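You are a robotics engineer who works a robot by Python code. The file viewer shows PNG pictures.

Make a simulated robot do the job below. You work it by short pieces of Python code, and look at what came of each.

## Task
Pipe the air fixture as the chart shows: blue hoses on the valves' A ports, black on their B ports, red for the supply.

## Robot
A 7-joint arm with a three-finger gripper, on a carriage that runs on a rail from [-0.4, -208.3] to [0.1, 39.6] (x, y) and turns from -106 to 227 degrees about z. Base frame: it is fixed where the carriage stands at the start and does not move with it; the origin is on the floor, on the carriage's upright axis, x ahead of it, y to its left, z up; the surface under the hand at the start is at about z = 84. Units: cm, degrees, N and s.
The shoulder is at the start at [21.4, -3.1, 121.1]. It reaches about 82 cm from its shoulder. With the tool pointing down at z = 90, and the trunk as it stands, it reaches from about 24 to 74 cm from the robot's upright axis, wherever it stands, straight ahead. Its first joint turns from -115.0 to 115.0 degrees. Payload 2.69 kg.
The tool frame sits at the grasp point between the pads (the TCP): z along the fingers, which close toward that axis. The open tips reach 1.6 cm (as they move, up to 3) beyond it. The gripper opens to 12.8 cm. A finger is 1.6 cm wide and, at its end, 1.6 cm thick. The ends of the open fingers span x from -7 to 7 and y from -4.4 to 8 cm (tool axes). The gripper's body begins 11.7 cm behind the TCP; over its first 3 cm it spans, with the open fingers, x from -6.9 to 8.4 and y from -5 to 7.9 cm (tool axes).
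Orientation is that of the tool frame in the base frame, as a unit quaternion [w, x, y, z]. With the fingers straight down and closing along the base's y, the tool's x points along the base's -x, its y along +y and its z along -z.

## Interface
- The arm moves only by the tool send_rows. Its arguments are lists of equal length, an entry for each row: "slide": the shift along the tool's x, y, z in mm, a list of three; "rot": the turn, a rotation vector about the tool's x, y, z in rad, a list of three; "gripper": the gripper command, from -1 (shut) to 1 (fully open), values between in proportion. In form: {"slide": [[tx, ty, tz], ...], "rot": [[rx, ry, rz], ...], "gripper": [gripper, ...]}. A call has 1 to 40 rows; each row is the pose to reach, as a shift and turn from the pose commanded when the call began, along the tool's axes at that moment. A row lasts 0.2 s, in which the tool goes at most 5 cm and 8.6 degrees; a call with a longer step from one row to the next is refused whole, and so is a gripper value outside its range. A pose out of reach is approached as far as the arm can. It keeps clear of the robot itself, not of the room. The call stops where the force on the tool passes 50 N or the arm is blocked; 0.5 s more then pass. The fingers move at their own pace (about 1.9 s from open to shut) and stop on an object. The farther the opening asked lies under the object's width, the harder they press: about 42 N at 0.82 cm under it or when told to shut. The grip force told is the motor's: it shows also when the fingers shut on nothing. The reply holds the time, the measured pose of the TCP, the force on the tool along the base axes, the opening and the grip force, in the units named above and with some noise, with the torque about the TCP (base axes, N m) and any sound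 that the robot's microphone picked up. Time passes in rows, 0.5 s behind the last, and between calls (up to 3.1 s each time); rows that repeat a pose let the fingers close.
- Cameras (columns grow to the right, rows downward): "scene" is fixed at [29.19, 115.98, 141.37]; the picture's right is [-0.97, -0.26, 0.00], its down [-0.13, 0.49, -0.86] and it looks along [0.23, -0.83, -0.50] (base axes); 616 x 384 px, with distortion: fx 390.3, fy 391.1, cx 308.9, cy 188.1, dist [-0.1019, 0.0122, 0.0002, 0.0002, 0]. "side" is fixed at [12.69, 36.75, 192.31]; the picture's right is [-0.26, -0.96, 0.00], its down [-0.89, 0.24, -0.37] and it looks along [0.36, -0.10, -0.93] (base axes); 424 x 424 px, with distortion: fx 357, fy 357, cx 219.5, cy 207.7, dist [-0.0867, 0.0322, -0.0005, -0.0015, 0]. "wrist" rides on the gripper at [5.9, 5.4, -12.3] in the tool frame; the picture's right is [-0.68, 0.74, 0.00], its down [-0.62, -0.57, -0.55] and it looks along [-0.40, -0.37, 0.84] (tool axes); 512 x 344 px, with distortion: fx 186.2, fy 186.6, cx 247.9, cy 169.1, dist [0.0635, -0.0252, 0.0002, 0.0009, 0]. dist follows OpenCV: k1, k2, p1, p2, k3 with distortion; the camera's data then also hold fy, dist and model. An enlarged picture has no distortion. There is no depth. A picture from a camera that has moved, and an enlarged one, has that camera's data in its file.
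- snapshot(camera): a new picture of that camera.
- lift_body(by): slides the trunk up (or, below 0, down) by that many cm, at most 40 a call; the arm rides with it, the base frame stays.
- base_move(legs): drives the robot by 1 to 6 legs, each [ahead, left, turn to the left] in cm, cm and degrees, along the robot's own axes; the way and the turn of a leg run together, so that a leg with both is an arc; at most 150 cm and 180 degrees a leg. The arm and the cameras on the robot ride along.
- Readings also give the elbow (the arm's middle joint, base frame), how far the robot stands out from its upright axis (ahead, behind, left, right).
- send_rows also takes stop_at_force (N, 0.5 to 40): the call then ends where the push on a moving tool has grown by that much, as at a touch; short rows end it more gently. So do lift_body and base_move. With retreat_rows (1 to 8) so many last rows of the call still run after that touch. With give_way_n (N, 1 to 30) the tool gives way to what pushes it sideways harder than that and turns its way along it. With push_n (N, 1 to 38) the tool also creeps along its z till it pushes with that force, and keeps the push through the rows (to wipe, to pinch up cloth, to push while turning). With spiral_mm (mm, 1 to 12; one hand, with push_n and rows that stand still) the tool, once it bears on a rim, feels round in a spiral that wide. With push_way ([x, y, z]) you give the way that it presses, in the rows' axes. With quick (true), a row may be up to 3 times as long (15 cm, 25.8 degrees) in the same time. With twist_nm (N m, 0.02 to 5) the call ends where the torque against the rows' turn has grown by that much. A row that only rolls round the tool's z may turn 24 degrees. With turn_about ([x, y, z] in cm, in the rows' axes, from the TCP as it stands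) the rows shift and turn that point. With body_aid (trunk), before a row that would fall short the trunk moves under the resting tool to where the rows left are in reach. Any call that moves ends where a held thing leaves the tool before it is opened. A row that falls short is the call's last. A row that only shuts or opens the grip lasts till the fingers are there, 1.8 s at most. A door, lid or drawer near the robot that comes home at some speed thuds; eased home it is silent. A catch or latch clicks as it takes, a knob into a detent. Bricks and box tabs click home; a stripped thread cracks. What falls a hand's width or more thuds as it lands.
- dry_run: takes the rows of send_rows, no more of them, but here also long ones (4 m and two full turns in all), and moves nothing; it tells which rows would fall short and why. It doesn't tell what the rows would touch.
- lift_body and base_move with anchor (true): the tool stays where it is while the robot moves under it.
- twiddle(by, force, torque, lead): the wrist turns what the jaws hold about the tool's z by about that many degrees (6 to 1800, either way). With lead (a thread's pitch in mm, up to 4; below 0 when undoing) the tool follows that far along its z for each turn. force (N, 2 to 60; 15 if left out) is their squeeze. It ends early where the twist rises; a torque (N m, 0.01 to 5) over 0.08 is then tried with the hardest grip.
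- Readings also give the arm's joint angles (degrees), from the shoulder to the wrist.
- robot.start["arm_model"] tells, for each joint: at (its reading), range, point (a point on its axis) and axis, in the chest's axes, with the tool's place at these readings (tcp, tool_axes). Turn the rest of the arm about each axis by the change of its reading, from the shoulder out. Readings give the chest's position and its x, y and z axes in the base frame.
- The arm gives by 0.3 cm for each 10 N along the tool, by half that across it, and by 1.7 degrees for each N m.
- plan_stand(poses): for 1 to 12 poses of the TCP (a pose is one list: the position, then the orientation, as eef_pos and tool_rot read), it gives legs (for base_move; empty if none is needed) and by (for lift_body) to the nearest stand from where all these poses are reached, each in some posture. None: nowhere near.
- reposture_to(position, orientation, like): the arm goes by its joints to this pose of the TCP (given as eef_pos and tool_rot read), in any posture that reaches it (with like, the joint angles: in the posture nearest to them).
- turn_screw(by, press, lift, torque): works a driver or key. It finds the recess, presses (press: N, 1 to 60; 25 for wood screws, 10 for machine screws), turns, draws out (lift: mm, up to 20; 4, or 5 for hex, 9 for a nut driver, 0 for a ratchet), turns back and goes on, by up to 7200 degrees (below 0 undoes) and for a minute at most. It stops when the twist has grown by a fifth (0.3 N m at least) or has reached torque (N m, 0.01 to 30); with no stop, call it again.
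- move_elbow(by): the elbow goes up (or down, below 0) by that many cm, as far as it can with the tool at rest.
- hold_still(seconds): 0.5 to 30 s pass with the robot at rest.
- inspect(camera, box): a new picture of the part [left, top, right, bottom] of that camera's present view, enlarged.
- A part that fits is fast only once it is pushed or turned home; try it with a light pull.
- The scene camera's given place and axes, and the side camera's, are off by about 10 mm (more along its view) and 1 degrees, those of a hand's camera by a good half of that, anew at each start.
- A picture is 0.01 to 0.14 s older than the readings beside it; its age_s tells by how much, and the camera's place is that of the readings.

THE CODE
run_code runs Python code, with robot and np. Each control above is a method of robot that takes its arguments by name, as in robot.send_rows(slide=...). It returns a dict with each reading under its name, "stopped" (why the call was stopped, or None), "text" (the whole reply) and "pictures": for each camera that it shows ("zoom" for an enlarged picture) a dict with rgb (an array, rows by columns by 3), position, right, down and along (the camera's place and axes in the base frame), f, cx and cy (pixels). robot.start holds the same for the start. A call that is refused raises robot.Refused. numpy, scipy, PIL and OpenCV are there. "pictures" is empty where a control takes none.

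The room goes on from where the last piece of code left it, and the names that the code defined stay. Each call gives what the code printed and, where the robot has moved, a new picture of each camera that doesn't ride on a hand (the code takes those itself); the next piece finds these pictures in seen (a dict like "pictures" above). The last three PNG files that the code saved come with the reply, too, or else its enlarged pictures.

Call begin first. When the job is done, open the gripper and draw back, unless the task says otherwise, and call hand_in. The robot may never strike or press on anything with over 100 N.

Request:
begin()

```text
The code runs in /workdir/runs/start0.
time_s: 0.0
eef_pos: [51.43, -14.05, 118.9]
tool_rot: [0.0, -0.001, 1.0, 0.0]
wrist_force: [-0.4, -0.4, -0.2]
torque: [0.01, 0.0, 0.0]
width: 12.79
finger_force: 0.0
joint angles: [11.2, 8.7, 10.7, 97.0, -25.0, 85.9, -44.9]
elbow: [29.93, -6.06, 150.48]
trunk travel left (down, up): [-84.8, 14.2]
robot x, y, heading: [-0.45, -0.01, 0.1]
stands out: [59.6, 21.8, 60.7, 229.4]
chest position: [0.02, -0.07, 122.98]
chest axes: [[1.0, 0.0, 0.0], [0.0, 1.0, 0.0], [0.0, 0.0, 1.0]]
at 0 s; pictures: scene, side
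```

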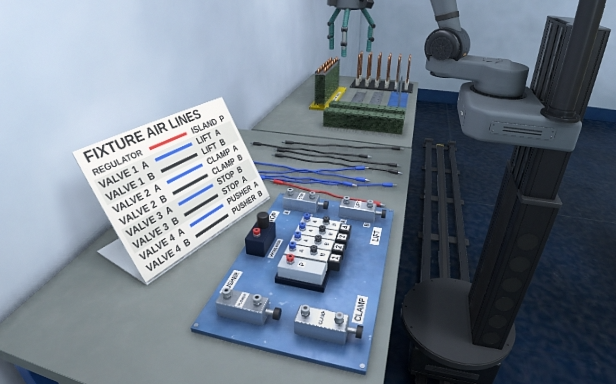

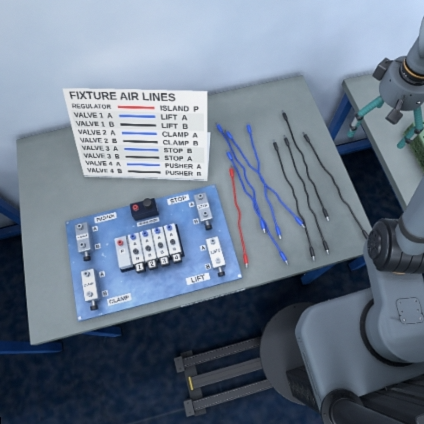

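```python
print(robot.start.keys())
print(robot.start['arm_model'])
print(robot.start['text'])
from PIL import Image
def save(p,name):
    Image.fromarray(p['rgb']).save(name)
r=robot.inspect(camera='side',box=[55,80,220,185]); print(r['text']); print(r['pictures'].keys()); save(r['pictures']['zoom'],'a.png')
r=robot.inspect(camera='side',box=[55,175,255,325]); save(r['pictures']['zoom'],'b.png')
r=robot.inspect(camera='side',box=[205,100,385,280]); save(r['pictures']['zoom'],'c.png')
print({k:v for k,v in r['pictures']['zoom'].items() if k!='rgb'}, r['pictures']['zoom']['rgb'].shape)
```

```text
dict_keys(['stopped', 'text', 'time_s', 'eef_pos', 'tool_rot', 'wrist_force', 'torque', 'width', 'finger_force', 'joint angles', 'elbow', 'trunk travel left (down, up)', 'robot x, y, heading', 'stands out', 'chest position', 'chest axes', 'pictures', 'arm_model'])
{'at': [11.25, 8.69, 10.7, 96.98, -24.97, 85.91, -44.91], 'range': [[-112.0, 112.0], [-135.0, 135.0], [-18.0, 155.0], [2.0, 147.0], [-164.0, 164.0], [-164.0, 164.0], [-172.0, 172.0]], 'point': [[6.0, 0.0, -10.0], [21.4, -3.06, -2.0], [21.4, -3.06, 0.0], [29.66, -6.06, 27.57], [37.34, -8.84, 28.65], [51.54, -13.99, 23.83], [51.53, -13.99, 16.83]], 'axis': [[0.0, 0.0, -1.0], [0.0, 0.0, -1.0], [0.341, 0.9401, 0.0], [0.341, 0.9401, 0.0], [0.8957, -0.3249, -0.3038], [0.6113, 0.6133, -0.5002], [-0.0001, 0.0, -1.0]], 'slides': [False, False, False, False, False, False, False], 'tcp': [51.53, -13.99, -4.17], 'tool_axes': [[-1.0, 0.0, 0.0001], [0.0, 1.0, 0.0], [-0.0001, 0.0, -1.0]]}
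time_s: 0.0
eef_pos: [51.43, -14.05, 118.9]
tool_rot: [0.0, -0.001, 1.0, 0.0]
wrist_force: [-0.4, -0.4, -0.2]
torque: [0.01, 0.0, 0.0]
width: 12.79
finger_force: 0.0
joint angles: [11.2, 8.7, 10.7, 97.0, -25.0, 85.9, -44.9]
elbow: [29.93, -6.06, 150.48]
trunk travel left (down, up): [-84.8, 14.2]
robot x, y, heading: [-0.45, -0.01, 0.1]
stands out: [59.6, 21.8, 60.7, 229.4]
chest position: [0.02, -0.07, 122.98]
chest axes: [[1.0, 0.0, 0.0], [0.0, 1.0, 0.0], [0.0, 0.0, 1.0]]
2.51 times; it has an f, cx and cy of its own
dict_keys(['zoom'])
{'position': array([ 12.69,  36.75, 192.31]), 'right': array([-0.2641, -0.9645,  0.    ]), 'down': array([-0.8946,  0.2449, -0.3737]), 'along': array([ 0.3604, -0.0987, -0.9276]), 'f': 820.3, 'cx': 33.3, 'cy': 253.8, 'age_s': 0.094} (424, 424, 3)
at 0 s; pictures: a.png, b.png, c.png
```

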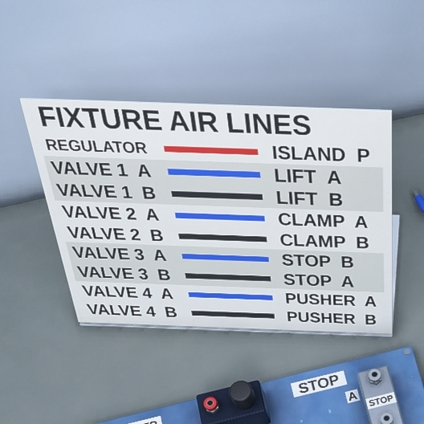

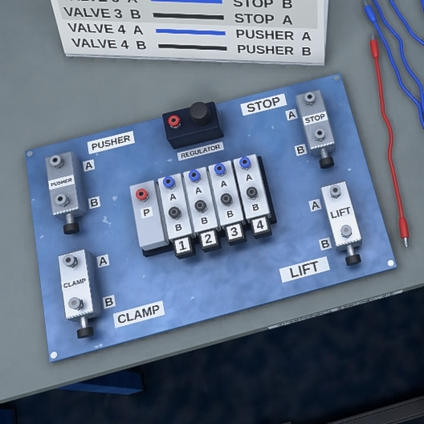

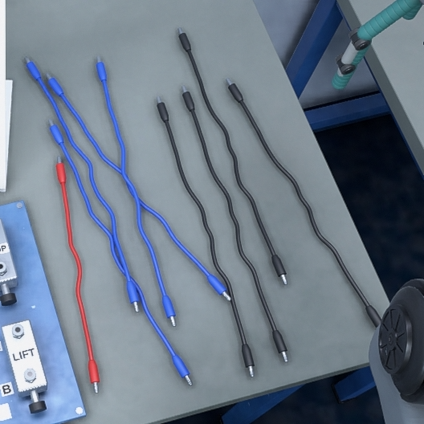

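```python
r=robot.inspect(camera='scene',box=[190,180,410,380]); save(r['pictures']['zoom'],'a.png')
r=robot.inspect(camera='scene',box=[240,130,410,220]); save(r['pictures']['zoom'],'b.png')
r=robot.inspect(camera='wrist',box=[0,0,512,344]); save(r['pictures']['zoom'],'c.png')
print(r['text'])
r=robot.snapshot(camera='wrist'); print({k:v for k,v in r['pictures']['wrist'].items() if k!='rgb'})
r=robot.snapshot(camera='side'); print({k:v for k,v in r['pictures']['side'].items() if k!='rgb'})
```

```text
0.96 times; it has an f, cx and cy of its own
{'position': array([ 45.57,  -8.44, 131.16]), 'right': array([ 0.676 ,  0.7369, -0.    ]), 'down': array([ 0.6163, -0.5653,  0.5484]), 'along': array([ 0.4041, -0.3707, -0.8362]), 'f': 186.2, 'cx': 247.9, 'cy': 169.1, 'fy': 186.6, 'dist': array([ 0.0635, -0.0252,  0.0002,  0.0009,  0.    ]), 'model': 'radial', 'age_s': 0.029}
{'position': array([ 12.69,  36.75, 192.31]), 'right': array([-0.2641, -0.9645,  0.    ]), 'down': array([-0.8946,  0.2449, -0.3737]), 'along': array([ 0.3604, -0.0987, -0.9276]), 'f': 357.0, 'cx': 219.5, 'cy': 207.7, 'fy': 357.0, 'dist': array([-0.0867,  0.0322, -0.0005, -0.0015,  0.    ]), 'model': 'radial', 'age_s': 0.094}
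at 0 s; pictures: a.png, b.png, c.png
```

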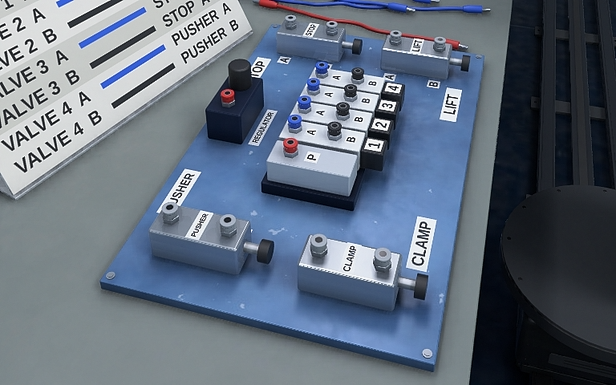

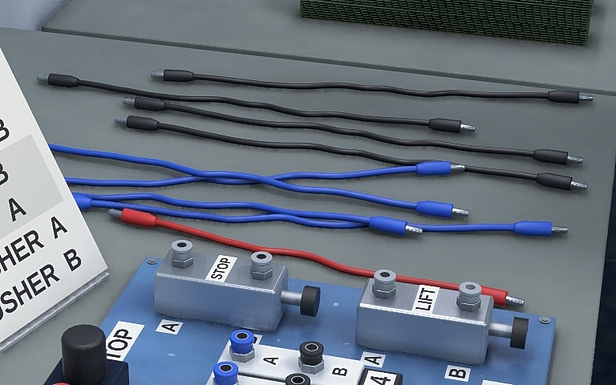

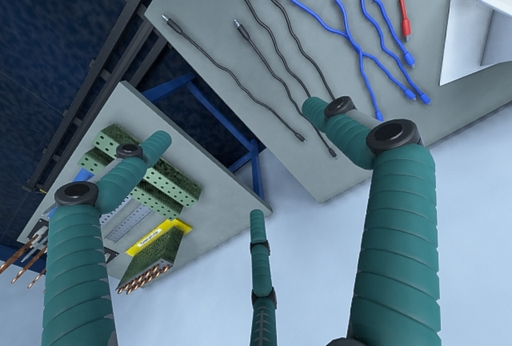

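```python
import time, cv2, pickle
from scipy.spatial.transform import Rotation as Rot
np.set_printoptions(precision=2,suppress=True,linewidth=150)
def q2R(q): return Rot.from_quat([q[1],q[2],q[3],q[0]]).as_matrix()
def R2q(R):
    q=Rot.from_matrix(R).as_quat(); return [float(q[3]),float(q[0]),float(q[1]),float(q[2])]
def unit(v): v=np.array(v,float); return v/np.linalg.norm(v)
def camK(p): return np.array([[p['f'],0,p['cx']],[0,p.get('fy',p['f']),p['cy']],[0,0,1.]])
def camR(p):
    M=np.array([p['right'],p['down'],p['along']],float).T
    u,s,vt=np.linalg.svd(M); return u@vt
def ray(p,uv):
    d=np.array(p.get('dist',np.zeros(5)),float)
    n=cv2.undistortPoints(np.array([[uv]],float),camK(p),d)[0,0]
    return np.array(p['position'],float), unit(camR(p)@np.array([n[0],n[1],1.]))
def proj(p,X):
    X=np.atleast_2d(np.array(X,float)); Xc=(X-np.array(p['position']))@camR(p)
    d=np.array(p.get('dist',np.zeros(5)),float)
    uv,_=cv2.projectPoints(Xc,np.zeros(3),np.zeros(3),camK(p),d)
    return uv[:,0,:].squeeze()
def onz(p,uv,z):
    o,d=ray(p,uv); return o+d*(z-o[2])/d[2]
def tri(obs):
    A=np.zeros((3,3));b=np.zeros(3);rs=[ray(p,uv) for p,uv in obs]
    for o,d in rs:
        M=np.eye(3)-np.outer(d,d);A+=M;b+=M@o
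    X=np.linalg.solve(A,b)
    return X,[float(np.linalg.norm(np.cross(X-o,d))) for o,d in rs]
zs=robot.inspect(camera='scene',box=[190,180,410,380])['pictures']['zoom']
zt=robot.inspect(camera='side',box=[55,175,255,325])['pictures']['zoom']
pts={'REG':((228,94),(174,121)),'P':((290,144),(141,194)),'1A':((294,120),(168,181)),'4A':((321,66),(245,162)),'1B':((334,126),(175,212)),'4B':((358,71),(251,192)),
'PUA':((170,208),(55,160)),'PUB':((227,219),(60,199)),'CLA':((318,239),(71,262)),'CLB':((382,254),(76,303)),'STA':((290,18),(310,98)),'STB':((331,25),(320,133)),'LIA':((396,36),(336,190)),'LIB':((441,44),(347,230)),
's1':((110,275),(29,153)),'s2':((427,353),(53,355)),'s3':((478,57),(390,263))}
for k,(a,b) in pts.items(): print(k,*tri([(zs,a),(zt,b)]))
zh=robot.inspect(camera='side',box=[205,100,385,280])['pictures']['zoom']
for uv in [(97,392),(95,380),(92,360),(58,153),(26,57),(190,384),(251,376),(286,362),(285,284),(180,28),(227,80)]: print(uv,onz(zh,uv,84.5))
S=robot.start['pictures']['side']
for uv in [(17,137),(31,344),(300,72),(365,253),(64,89),(207,92),(84,177),(208,180)]: print(uv,onz(S,uv,84))
```

```text
REG [59.24 51.05 89.45] [0.4042302470954496, 0.40423024709546496]
P [49.35 57.71 89.35] [0.39404446781587904, 0.39404446781588987]
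1A [50.21 53.6  89.36] [0.4357282649551698, 0.4357282649551557]
4A [50.15 42.22 89.3 ] [0.4167186933981142, 0.4167186933980955]
1B [45.47 53.47 89.34] [0.36091952381080356, 0.3609195238107963]
4B [45.34 42.36 89.51] [0.4592156186399292, 0.45921561863994415]
PUA [58.16 69.22 88.63] [0.3659895885907907, 0.36598958859078273]
PUB [52.03 69.24 88.75] [0.28980985358267153, 0.2898098535826796]
CLA [42.76 69.05 88.33] [0.13019174720757207, 0.1301917472075556]
CLB [36.74 69.14 88.28] [0.3105254919958222, 0.31052549199582413]
STA [57.98 30.46 88.48] [0.37292978102476926, 0.3729297810247679]
STB [52.   30.42 88.26] [0.4721598158250892, 0.47215981582505995]
LIA [42.74 30.4  87.95] [0.5730074922922399, 0.5730074922922463]
LIB [36.54 30.43 87.7 ] [0.6554803701920904, 0.655480370192099]
s1 [62.6  74.54 83.63] [0.35975494141124037, 0.3597549414112094]
s2 [31.48 74.72 83.47] [0.3831387607521849, 0.3831387607521912]
s3 [31.33 25.34 83.11] [0.49201492336617564, 0.49201492336617736]
(97, 392) [33.28 22.35 84.5 ]
(95, 380) [34.9  22.13 84.5 ]
(92, 360) [37.62 21.73 84.5 ]
(58, 153) [69.23 17.45 84.5 ]
(26, 57) [86.98 17.59 84.5 ]
(190, 384) [31.04 10.09 84.5 ]
(251, 376) [29.91  1.86 84.5 ]
(286, 362) [30.47 -3.37 84.5 ]
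(285, 284) [40.92 -7.42 84.5 ]
(180, 28) [85.83 -7.52 84.5 ]
(227, 80) [ 74.65 -11.33  84.5 ]
(17, 137) [101.19  89.26  84.  ]
(31, 344) [27.94 89.45 84.  ]
(300, 72) [101.96 -20.61  84.  ]
(365, 253) [ 27.72 -15.09  84.  ]
(64, 89) [118.5   70.21  84.  ]
(207, 92) [101.73  17.27  84.  ]
(84, 177) [77.97 67.01 84.  ]
(208, 180) [65.53 26.31 84.  ]
at 0 s; pictures: 010_zoom.png, 011_zoom.png, 012_zoom.png
```

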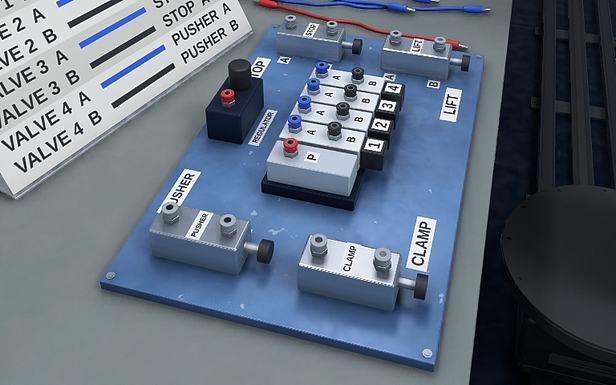

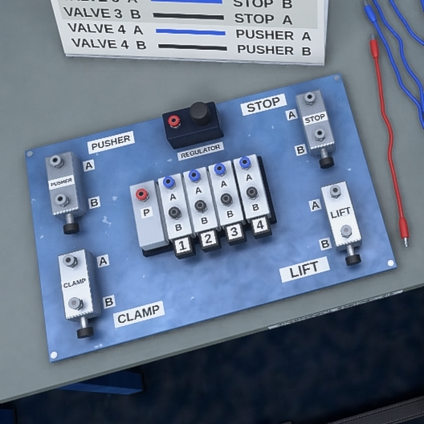

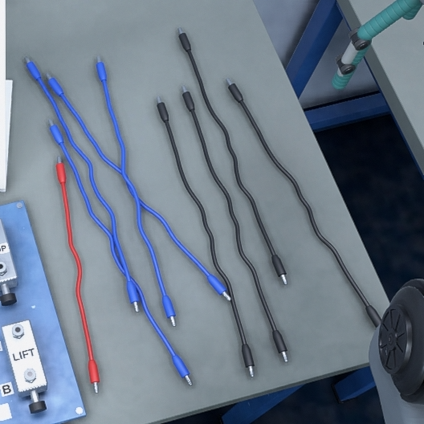

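```python
ST={'g':1.0}
def upd(r):
    if 'eef_pos' in r:
        ST['p']=np.array(r['eef_pos'],float); ST['R']=q2R(r['tool_rot']); ST['r']=r
    return r
def brief(r):
    print('pos',np.array(r['eef_pos']),'F',np.array(r['wrist_force']),'T',np.array(r['torque']),'w',r['width'],'gf',r['finger_force'],'stop',r['stopped'],'J',np.array(r['joint angles']))
    extra=[l for l in r['text'].split('\n') if not l.split(':')[0] in ('time_s','eef_pos','tool_rot','wrist_force','torque','width','finger_force','joint angles','elbow','trunk travel left (down, up)','robot x, y, heading','stands out','chest position','chest axes')]
    if extra: print('   |',' | '.join(extra))
def rows_to(wps,p0=None,R0=None,step=4.0,ang=7.5,about=None):
    # wps: list of (pos,R,grip)
    p0=ST['p'] if p0 is None else p0; R0=ST['R'] if R0 is None else R0
    sl=[];ro=[];gr=[];pp,RR=p0,R0
    for p,R,g in wps:
        p=np.array(p,float)
        rv=Rot.from_matrix(RR.T@R).as_rotvec()
        n=max(1,int(np.ceil(max(np.linalg.norm(p-pp)/step,np.degrees(np.linalg.norm(rv))/ang))))
        for i in range(1,n+1):
            t=i/n; pi=pp+(p-pp)*t; Ri=RR@Rot.from_rotvec(rv*t).as_matrix()
            sl.append((R0.T@(pi-p0)*10).tolist()); ro.append(Rot.from_matrix(R0.T@Ri).as_rotvec().tolist()); gr.append(float(g))
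        pp,RR=p,R
    return dict(slide=sl,rot=ro,gripper=gr)
def go(p=None,R=None,g=None,step=4.0,ang=7.5,quiet=False,hold=0,**kw):
    p=ST['p'] if p is None else np.array(p,float); R=ST['R'] if R is None else R
    if g is not None: ST['g']=g
    while True:
        rows=rows_to([(p,R,ST['g'])],step=step,ang=ang)
        n=len(rows['slide'])
        last=n+hold<=40
        if last:
            for k in rows: rows[k]+= [rows[k][-1]]*hold
        else:
            rows={k:v[:min(40,n-1)] for k,v in rows.items()}
        r=upd(robot.send_rows(**rows,**kw))
        if last or r['stopped']: break
    if not quiet or r['stopped']: brief(r)
    return r
r=upd(robot.snapshot(camera='wrist')); print(r.keys())
r=upd(robot.hold_still(seconds=0.5)); brief(r)
Rd=np.diag([-1.,1,-1])
r=go([55,15,112],Rd)
print(r['pictures'].keys()); print(r['text'])
```

```text
dict_keys(['stopped', 'text', 'taken', 'pictures'])
pos [ 51.43 -14.06 118.89] F [-0.7 -0.2  0.1] T [0.01 0.02 0.01] w 12.79 gf 0.0 stop None J [ 11.3   8.7  10.7  97.  -25.   85.9 -44.9]
   | mean force: [0.02, 0.06, -0.11]
pos [ 55.19  14.98 111.9 ] F [-0.6 -0.3  0.1] T [0.03 0.01 0.01] w 12.79 gf 0.1 stop None J [-18.4   1.8  21.5  98.5 -19.6  70.7  -2.9]
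   | joints allow a turn about the tool's z of: [190.0, -180.0]
dict_keys([])
time_s: 2.7
eef_pos: [55.19, 14.98, 111.9]
tool_rot: [0.0, -0.001, 1.0, -0.001]
wrist_force: [-0.6, -0.3, 0.1]
torque: [0.03, 0.01, 0.01]
width: 12.79
finger_force: 0.1
joint angles: [-18.4, 1.8, 21.5, 98.5, -19.6, 70.7, -2.9]
elbow: [34.17, 8.86, 148.26]
joints allow a turn about the tool's z of: [190.0, -180.0]
trunk travel left (down, up): [-84.8, 14.2]
robot x, y, heading: [-0.45, -0.02, 0.1]
stands out: [63.1, 21.8, 60.7, 229.4]
chest position: [0.01, -0.13, 123.09]
chest axes: [[1.0, -0.0001, 0.0002], [0.0001, 1.0, 0.0007], [-0.0002, -0.0007, 1.0]]
at 3 s; pictures: scene, side
```

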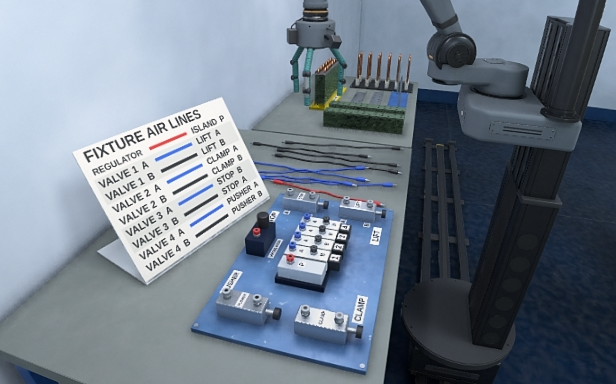

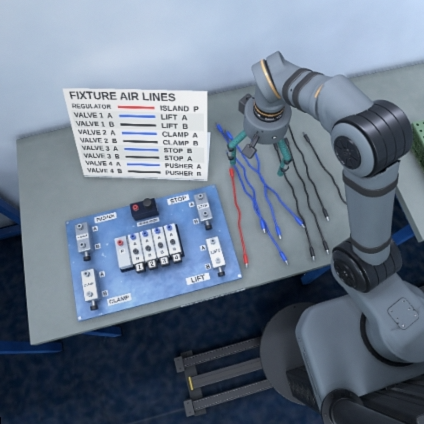

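```python
r=robot.dry_run(**rows_to([([42,45,108],Rd,1)])); print(r['text'])
r=go([42,45,108],Rd)
def box_at(cam,X,half):
    p=CAM[cam] if cam!='wrist' else robot.snapshot(camera='wrist')['pictures']['wrist']
    uv=proj(p,X); H,W=p['rgb'].shape[:2]
    hw=half*W/H if W>H else half
    l=int(round(np.clip(uv[0]-hw,0,W-2*hw)));t=int(round(np.clip(uv[1]-half,0,H-2*half)))
    return [l,t,int(l+2*hw),int(t+2*half)]
CAM={c:robot.start['pictures'][c] for c in ('scene','side')}
def zoom(cam,X,half):
    return robot.inspect(camera=cam,box=box_at(cam,X,half))['pictures']['zoom']
def mosaic(ims,name,cols=2,scale=1):
    ims=[i['rgb'] if isinstance(i,dict) else i for i in ims]
    H=max(i.shape[0] for i in ims);W=max(i.shape[1] for i in ims)
    rows=(len(ims)+cols-1)//cols
    M=np.zeros((H*rows,W*cols,3),np.uint8)
    for k,i in enumerate(ims): M[(k//cols)*H:(k//cols)*H+i.shape[0],(k%cols)*W:(k%cols)*W+i.shape[1]]=i
    if scale!=1: M=cv2.resize(M,None,fx=scale,fy=scale,interpolation=cv2.INTER_CUBIC)
    Image.fromarray(M).save(name)
def wr(): return robot.snapshot(camera='wrist')['pictures']['wrist']
A=[];B=[]
for g in (1,0,-0.6,-1):
    r=go(g=g,hold=3)
    A.append(zoom('scene',ST['p']+[0,0,8],70)); B.append(wr())
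mosaic(A,'a.png'); mosaic(B,'b.png')
```

```text
every row is in reach
pos [ 42.31  45.49 108.58] F [0.3 0.1 0.1] T [-0.02 -0.02  0.01] w 12.79 gf 0.1 stop None J [-46.3  -6.9  37.   79.8 -20.8  74.4  32.4]
   | joints allow a turn about the tool's z of: [150.0, -210.0]
pos [ 42.31  45.5  108.57] F [-1.1 -0.1 -0.4] T [-0.01  0.03 -0.01] w 12.79 gf 0.1 stop None J [-46.3  -6.9  37.   79.9 -20.8  74.4  32.4]
   | mean force: [-0.13, 0.17, 0.2] | joints allow a turn about the tool's z of: [150.0, -210.0]
pos [ 42.14  45.32 108.5 ] F [ 0.3 -0.1  0.2] T [ 0.    0.   -0.02] w 6.42 gf 0.1 stop None J [-46.3  -6.9  36.8  80.2 -20.7  74.2  32.6]
   | mean force: [-0.03, -0.02, 0.02] | joints allow a turn about the tool's z of: [150.0, -210.0]
pos [ 42.12  45.32 108.51] F [-0.6  0.  -0.5] T [0.02 0.01 0.01] w 2.54 gf 0.0 stop None J [-46.3  -6.9  36.8  80.3 -20.7  74.2  32.6]
   | mean force: [-0.03, 0.11, -0.22] | joints allow a turn about the tool's z of: [150.0, -210.0]
pos [ 42.12  45.32 108.51] F [ 0.4 -0.8 -0.7] T [0.04 0.03 0.  ] w 0.26 gf 41.5 stop None J [-46.3  -6.9  36.8  80.3 -20.7  74.2  32.6]
   | mean force: [-0.12, 0.04, -0.04] | joints allow a turn about the tool's z of: [150.0, -210.0]
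at 12 s; pictures: scene, side, a.png, b.png
```

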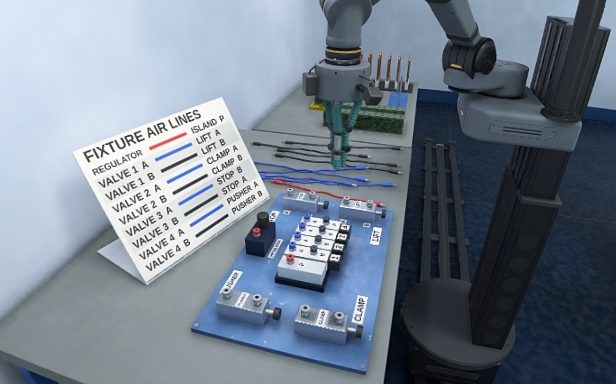

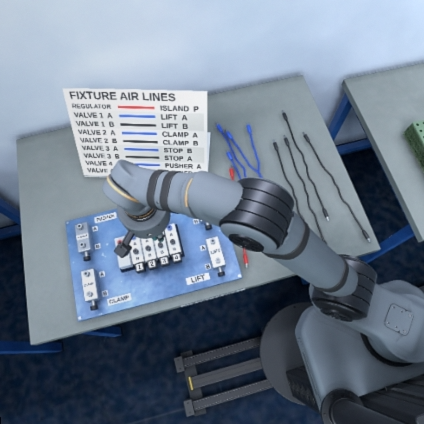

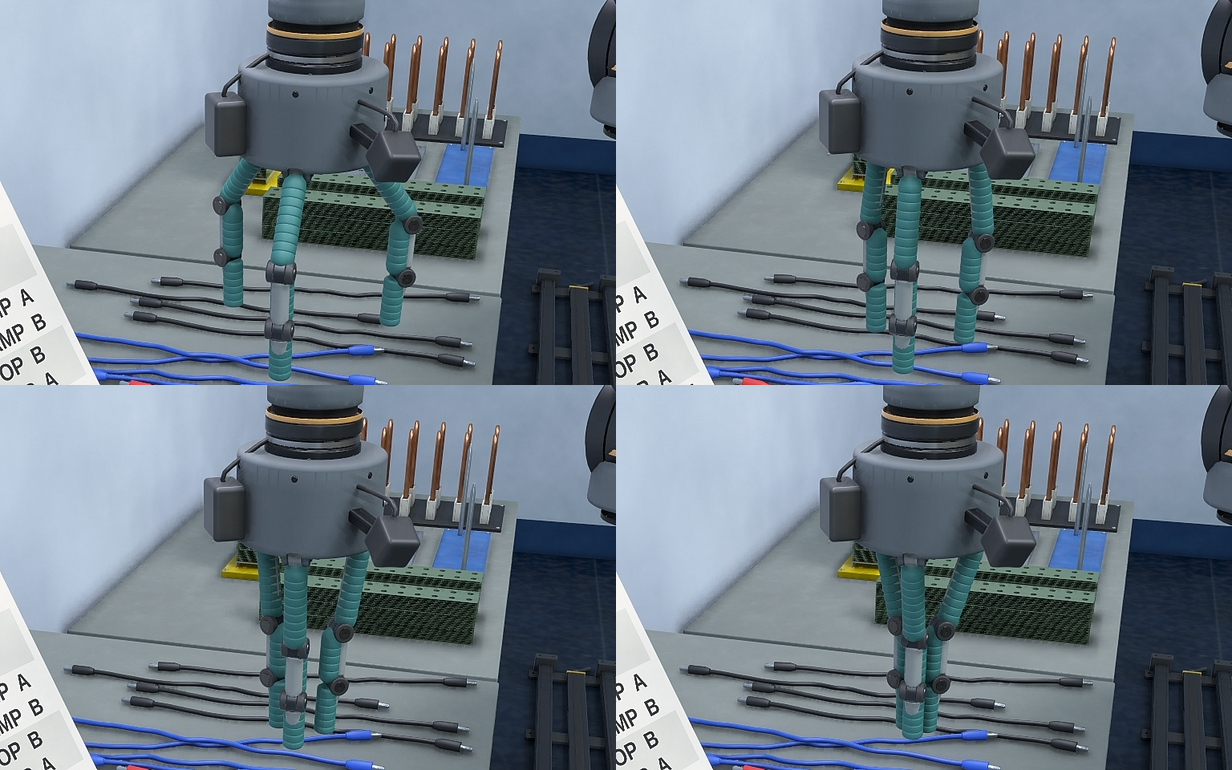

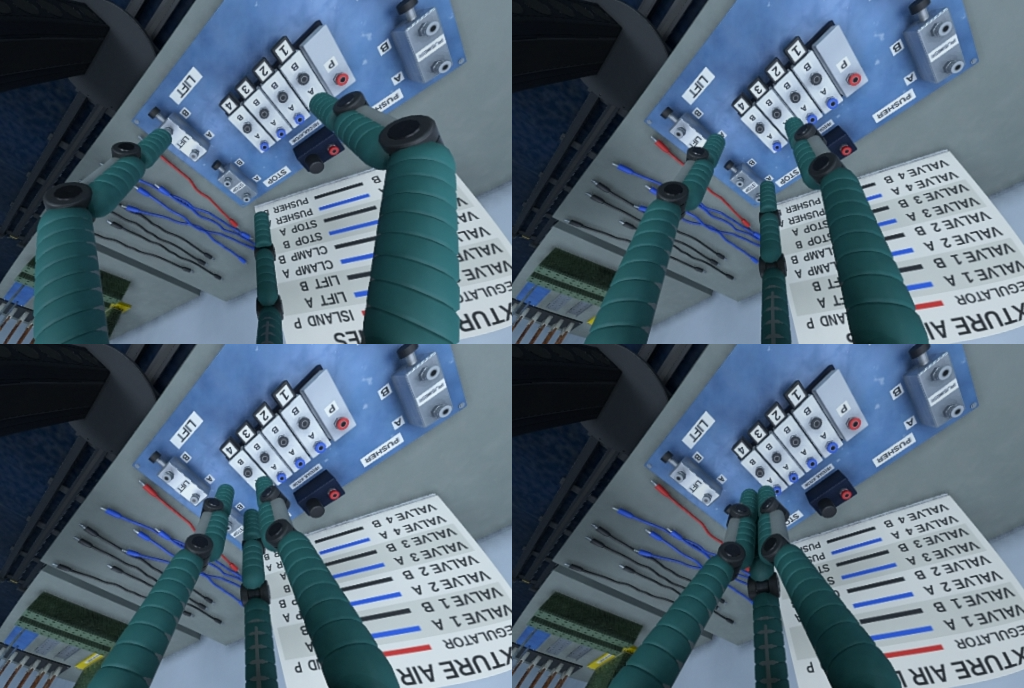

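```python
r=upd(robot.hold_still(seconds=2)); brief(r); print(r['tool_rot'],r['chest axes'],r['chest position'])
r=go([42,45,108],Rd,g=1,hold=3); print(r['tool_rot'])
r=go([44,20,108],Rd,g=1,hold=3); print(r['tool_rot'])
r=go([42,12,96],Rd,g=1,hold=3); print(r['tool_rot'])
r=upd(robot.hold_still(seconds=2)); brief(r); print(r['tool_rot'],r['chest axes'],r['chest position'])
w=wr(); mosaic([w],'a.png',cols=1,scale=2)
```

```text
pos [ 42.12  45.33 108.51] F [ 0.6  0.9 -0.8] T [ 0.01  0.01 -0.01] w 0.26 gf 41.5 stop None J [-46.3  -6.9  36.8  80.3 -20.7  74.2  32.6]
   | mean force: [-0.03, -0.2, -0.12]
[0.0, -0.001, 1.0, 0.0] [[1.0, 0.0, 0.0], [0.0, 1.0, 0.0], [0.0, 0.0, 1.0]] [-0.16, 0.01, 123.12]
pos [ 42.09  44.89 107.96] F [0.7 0.2 0. ] T [ 0.    0.02 -0.04] w 9.02 gf 0.1 stop None J [-46.2  -7.   36.3  82.7 -19.9  71.7  33.6]
   | mean force: [0.24, -0.22, -0.02] | joints allow a turn about the tool's z of: [150.0, -210.0]
[0.001, 0.003, 1.0, 0.0]
pos [ 44.01  20.03 107.9 ] F [-0.5  0.3  0.2] T [ 0.02 -0.02  0.01] w 12.79 gf 0.0 stop None J [-25.   -4.2  10.9 126.6 -12.5  49.5  16.1]
   | mean force: [0.0, -0.77, 0.0] | joints allow a turn about the tool's z of: [170.0, -200.0]
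[-0.002, 0.002, 1.0, 0.002]
pos [41.86 11.76 95.64] F [ 0.3 -0.2  0.2] T [0.01 0.02 0.01] w 12.79 gf 0.1 stop None J [-24.9  11.2  28.8 147.   -2.5   4.7  13.4]
   | mean force: [0.56, -0.47, -0.46] | joints allow a turn about the tool's z of: [180.0, -190.0]
[0.001, -0.003, 1.0, -0.002]
pos [41.86 11.74 95.66] F [-0.1  0.5  0.5] T [0.01 0.01 0.03] w 12.79 gf 0.1 stop None J [-24.9  11.2  28.8 147.   -2.7   4.7  13.6]
   | mean force: [0.09, -0.05, 0.0]
[0.001, -0.003, 1.0, -0.002] [[1.0, 0.0, 0.0], [0.0, 1.0, 0.0], [0.0, 0.0, 1.0]] [-0.16, 0.01, 123.14]
at 21 s; pictures: scene, side, a.png
```

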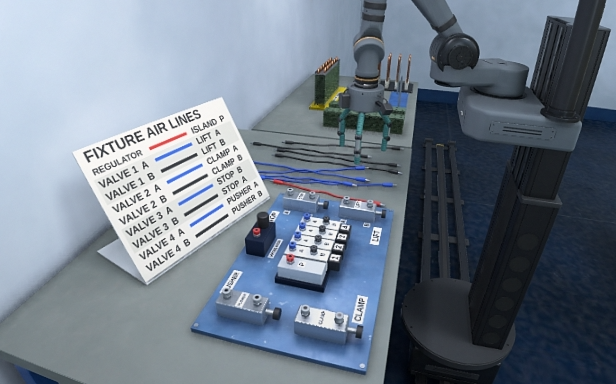

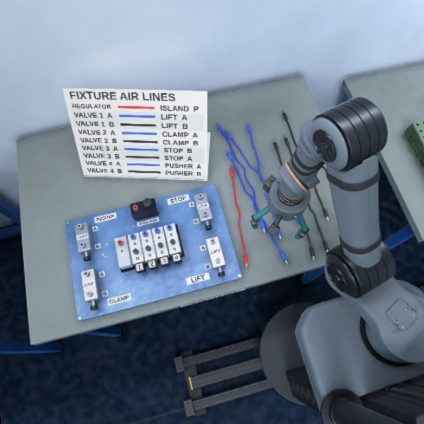

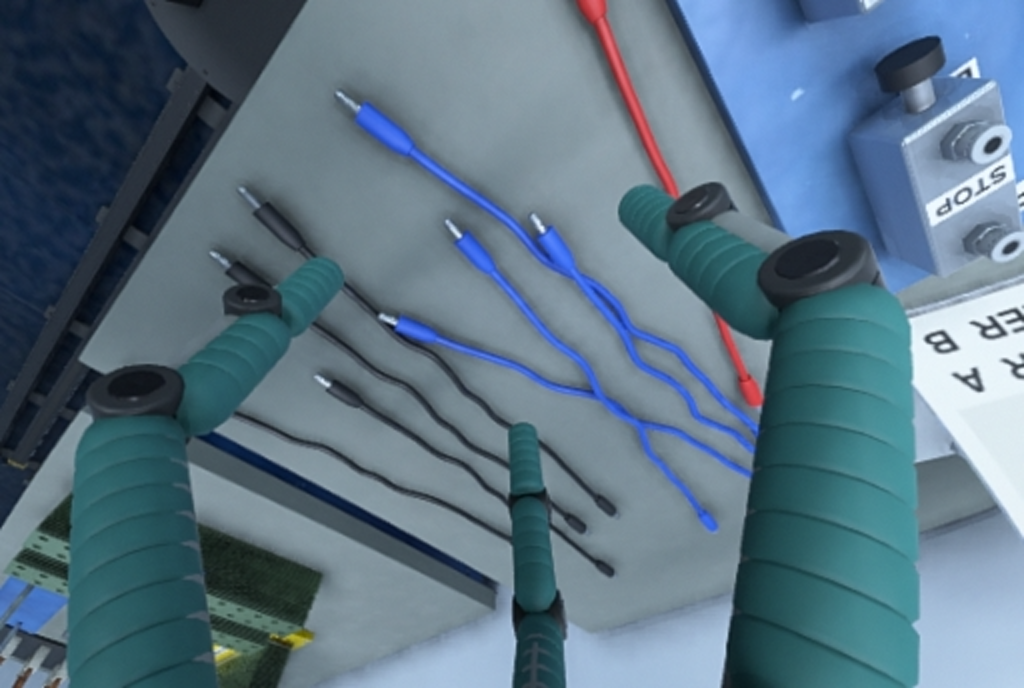

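```python
z1=robot.inspect(camera='wrist',box=[150,25,240,85])['pictures']['zoom']
z2=robot.inspect(camera='wrist',box=[422,55,512,135])['pictures']['zoom']
z3=robot.inspect(camera='wrist',box=[290,75,380,135])['pictures']['zoom']
z4=zoom('scene',[35,22,83.5],32)
mosaic([z1,z2,z3,z4],'a.png')
```

```text
at 21 s; pictures: a.png
```

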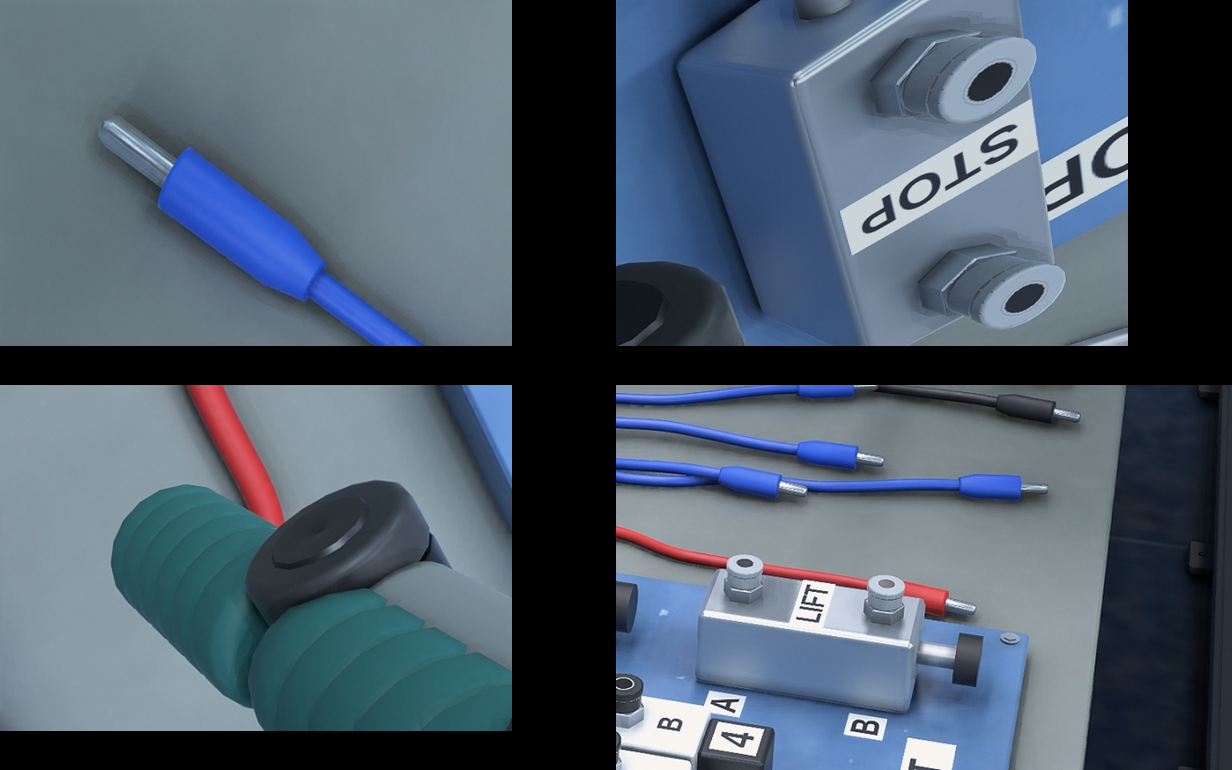

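```python
r=go([48,12,112],Rd,hold=2)
r=upd(robot.base_move(legs=[[0,26,0]])); brief(r); print(r['robot x, y, heading'])
# tool turned level so the scene camera sees the finger profile
def toolR(zax,yax):
    z=unit(zax); y=np.array(yax,float); y=unit(y-z*(y@z)); return np.array([np.cross(y,z),y,z]).T
r=go([46,62,112],Rd,g=-0.6,hold=3)
z1=zoom('scene',ST['p'],32)
Rt=toolR([0,-0.5,-0.866],[0,1,0])
print(robot.dry_run(**rows_to([([46,55,112],Rt,-0.6)]))['text'])
r=go([46,55,112],Rt,hold=3)
z2=zoom('scene',ST['p'],32)
mosaic([z1,z2],'a.png')
```

```text
pos [ 47.67  12.11 112.01] F [-0.2  1.  -0.6] T [ 0.01 -0.05  0.  ] w 12.79 gf 0.1 stop None J [-19.3   4.8   7.1 119.5 -17.1  62.6  -2.2]
   | mean force: [0.04, -0.15, 1.09] | joints allow a turn about the tool's z of: [190.0, -180.0]
pos [ 47.66  37.61 112.09] F [-0.3  0.3  0.8] T [ 0.   -0.02  0.  ] w 12.79 gf 0.1 stop None J [-19.1   4.8   6.9 119.7 -16.8  62.6  -2.5]
[0.23, 25.61, -0.2]
pos [ 46.16  61.78 112.  ] F [ 0.4 -1.   0.3] T [-0.01  0.    0.  ] w 2.51 gf 0.1 stop None J [-40.4  -2.5  26.4  90.  -20.8  74.9  21.7]
   | mean force: [-0.06, 0.48, 0.39] | joints allow a turn about the tool's z of: [160.0, -200.0]
every row is in reach
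pos [ 45.84  55.15 112.07] F [ 0.2 -0.2  0.1] T [0.02 0.01 0.02] w 2.51 gf 0.0 stop None J [-45.   -4.1  38.8  76.9 -53.5 106.4  19.5]
   | mean force: [-0.37, -0.28, 0.16] | joints allow a turn about the tool's z of: [160.0, -190.0]
at 29 s; pictures: scene, side, a.png
```

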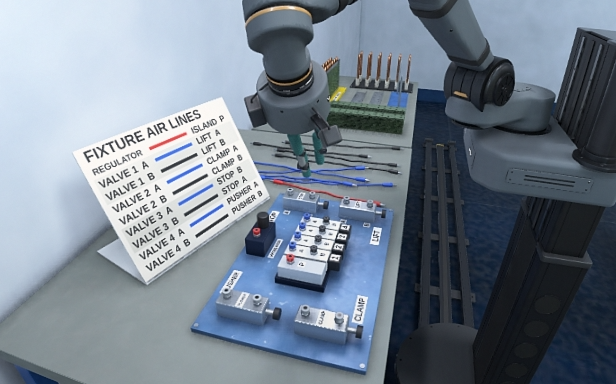

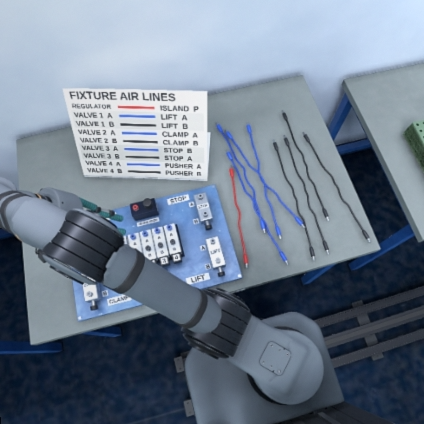

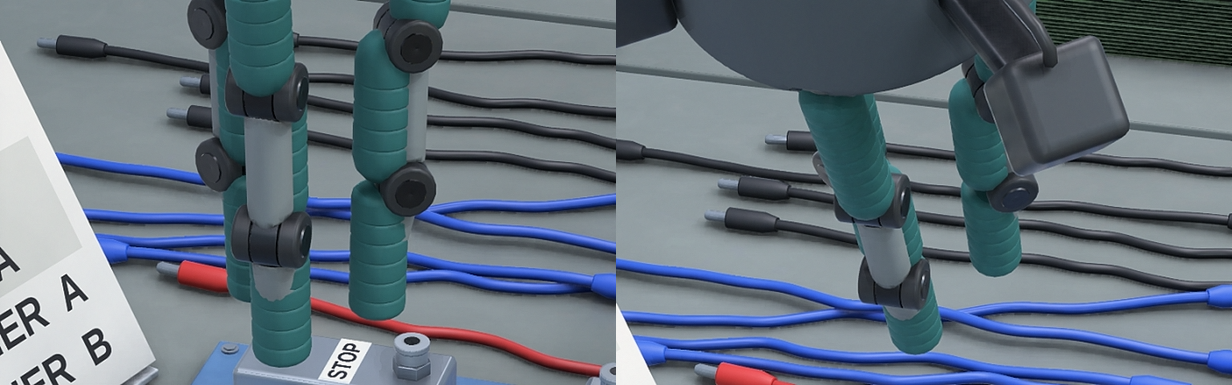

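```python
Rt=toolR([0,0.45,-0.866],[0,1,0])
r=go([42,72,114],Rt,hold=3)
z1=zoom('scene',ST['p'],36)
r=go(g=-0.8,hold=3)
z2=zoom('scene',ST['p'],36)
Rt=toolR([0,0.95,-0.3],[0,0,1])
print(robot.dry_run(**rows_to([([42,78,118],Rt,-0.6)]))['text'])
r=go([42,78,118],Rt,hold=3)
z3=zoom('scene',ST['p'],40)
z4=zoom('scene',ST['p']+[0,-8,2],100)
mosaic([z1,z2,z3,z4],'a.png')
```

```text
pos [ 42.05  72.14 114.08] F [-0.8  0.  -0.1] T [0.01 0.03 0.03] w 2.51 gf 0.0 stop None J [-37.6  -8.2  18.8 105.4  18.3  46.3  13. ]
   | mean force: [0.25, 0.66, -0.32] | joints allow a turn about the tool's z of: [170.0, -200.0]
pos [ 42.05  72.14 114.08] F [-0.5  0.3 -0.4] T [ 0.    0.   -0.01] w 1.23 gf 0.0 stop None J [-37.6  -8.2  18.8 105.4  18.3  46.3  13. ]
   | mean force: [-0.09, 0.32, 0.1] | joints allow a turn about the tool's z of: [170.0, -200.0]
every row is in reach
pos [ 42.25  77.94 118.  ] F [-0.1  0.1 -0.6] T [0.   0.01 0.  ] w 1.23 gf 0.0 stop None J [-24.4 -17.   29.1 128.9 103.9  70.1 -90.2]
   | mean force: [-0.02, 0.09, 0.07] | joints allow a turn about the tool's z of: [260.0, -80.0]
at 35 s; pictures: scene, side, a.png
```

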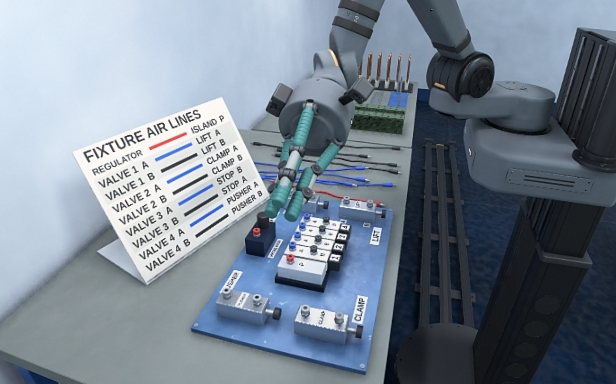

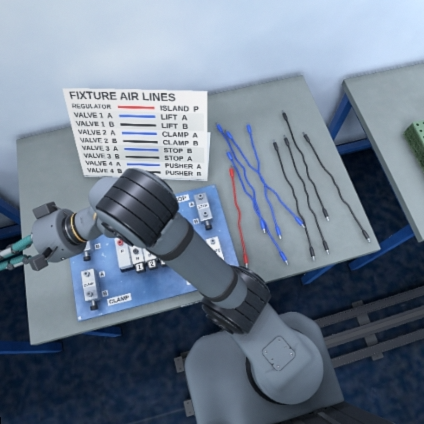

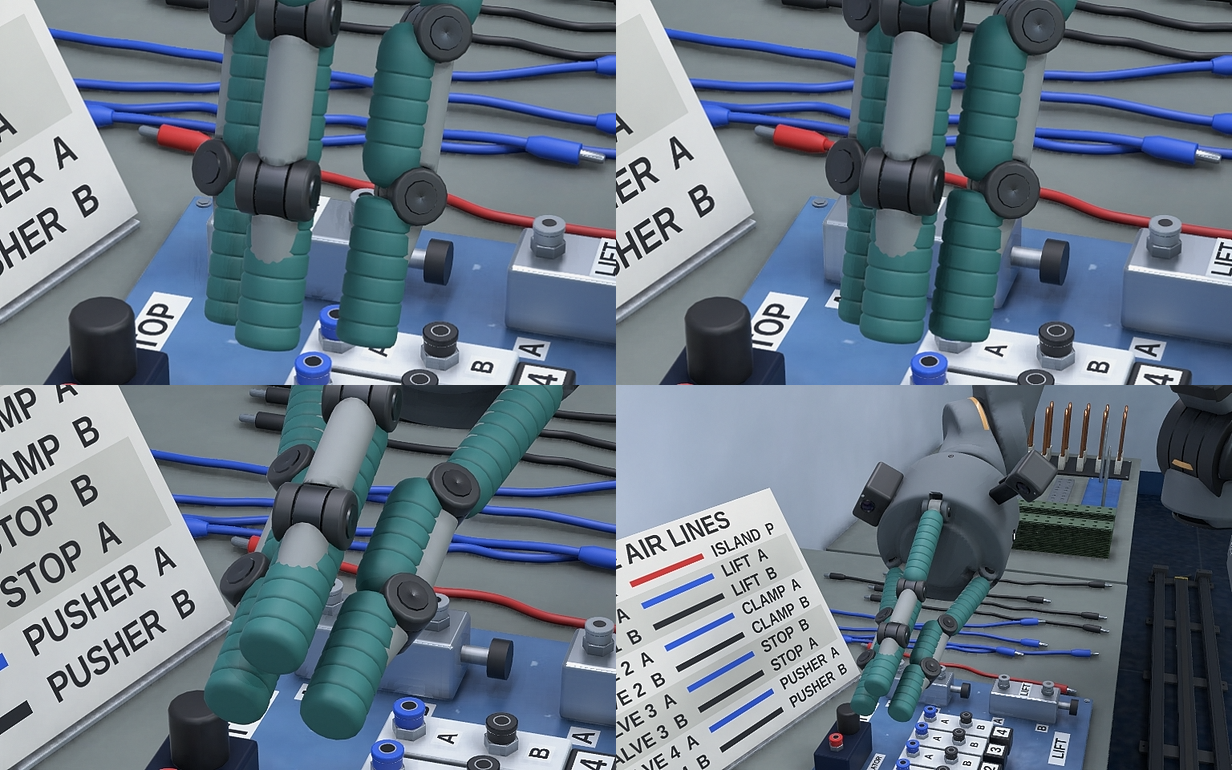

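```python
for a,b in [((73,153),(64,89)),((221,96),(207,92)),((148,284),(84,177)),((270,200),(208,180))]:
    print(*tri([(CAM['scene'],a),(CAM['side'],b)]))
PORT={'REG':[59.24,51.05,89.45],'P':[49.8,57.6,89.35],'1A':[50.2,53.6,89.35],'2A':[50.2,49.8,89.35],'3A':[50.2,46,89.35],'4A':[50.2,42.2,89.35],
'1B':[45.4,53.6,89.35],'2B':[45.4,49.8,89.35],'3B':[45.4,46,89.35],'4B':[45.4,42.2,89.35],
'PUA':[58.1,69.2,88.4],'PUB':[52,69.2,88.4],'CLA':[42.8,69.1,88.4],'CLB':[36.7,69.1,88.4],'STA':[58,30.4,88.4],'STB':[52,30.4,88.4],'LIA':[42.7,30.4,88.4],'LIB':[36.6,30.4,88.4]}
PORT={k:np.array(v,float) for k,v in PORT.items()}
r=go([45,60,114],Rd,g=1)
r=go([48,50,102],Rd,hold=3)
def rectify(p,C,half=2.0,res=0.02,e1=(1,0,0),e2=(0,1,0)):
    n=int(round(2*half/res)); a=(np.arange(n)-(n-1)/2)*res
    U,V=np.meshgrid(a,a)
    X=np.array(C)+U[...,None]*np.array(e1)+V[...,None]*np.array(e2)
    Xc=(X-np.array(p['position']))@camR(p)
    if 'dist' in p:
        uv=proj(p,X.reshape(-1,3)).reshape(n,n,2)
    else:
        uv=np.stack([p['f']*Xc[...,0]/Xc[...,2]+p['cx'],p.get('fy',p['f'])*Xc[...,1]/Xc[...,2]+p['cy']],-1)
    return cv2.remap(p['rgb'],uv[...,0].astype(np.float32),uv[...,1].astype(np.float32),cv2.INTER_CUBIC)
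def zoomp(cam,p,X,half=None):
    H,W=p['rgb'].shape[:2]
    half=H/12 if half is None else half
    Xc=(np.array(X)-p['position'])@camR(p)
    if Xc[2]<=1 or np.hypot(Xc[0],Xc[1])/Xc[2]>1.7: return None
    uv=proj(p,X); hw=half*W/H
    if not(8<uv[0]<W-8 and 8<uv[1]<H-8): return None
    l=int(round(np.clip(uv[0]-hw,0,W-2*hw)));t=int(round(np.clip(uv[1]-half,0,H-2*half)))
    return robot.inspect(camera=cam,box=[l,t,min(W,int(round(l+2*hw))),min(H,int(round(t+2*half)))])['pictures']['zoom']
t0=time.time()
w=wr(); ims=[]
for k,X in PORT.items():
    z=zoomp('wrist',w,X)
    if z is not None: ims.append(rectify(z,X))
print(time.time()-t0)
mosaic(ims,'a.png',cols=6); save(w,'b.png')
```

```text
[ 93.14  62.16 109.6 ] [0.2613700269063728, 0.2613700269064034]
[ 79.92  21.91 109.98] [0.35183169445265133, 0.35183169445264983]
[78.24 67.21 82.93] [0.322183000120959, 0.3221830001209666]
[65.96 26.04 81.44] [0.7369554282233024, 0.7369554282232998]
pos [ 44.99  60.02 113.85] F [ 0.  -0.4  0.2] T [ 0.01 -0.04  0.  ] w 12.76 gf 0.0 stop None J [-36.7  -7.4  20.9  94.3 -21.6  76.1  22.7]
   | joints allow a turn about the tool's z of: [160.0, -200.0]
pos [ 47.73  49.62 102.19] F [ 0.2 -0.1  0.3] T [-0.01 -0.01 -0.04] w 12.76 gf 0.1 stop None J [-27.3  -4.3  26.7 117.4 -10.9  42.1  20.4]
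   | mean force: [0.1, -0.28, -0.61] | joints allow a turn about the tool's z of: [170.0, -200.0]
21.33627676963806
at 39 s; pictures: scene, side, a.png, b.png
```

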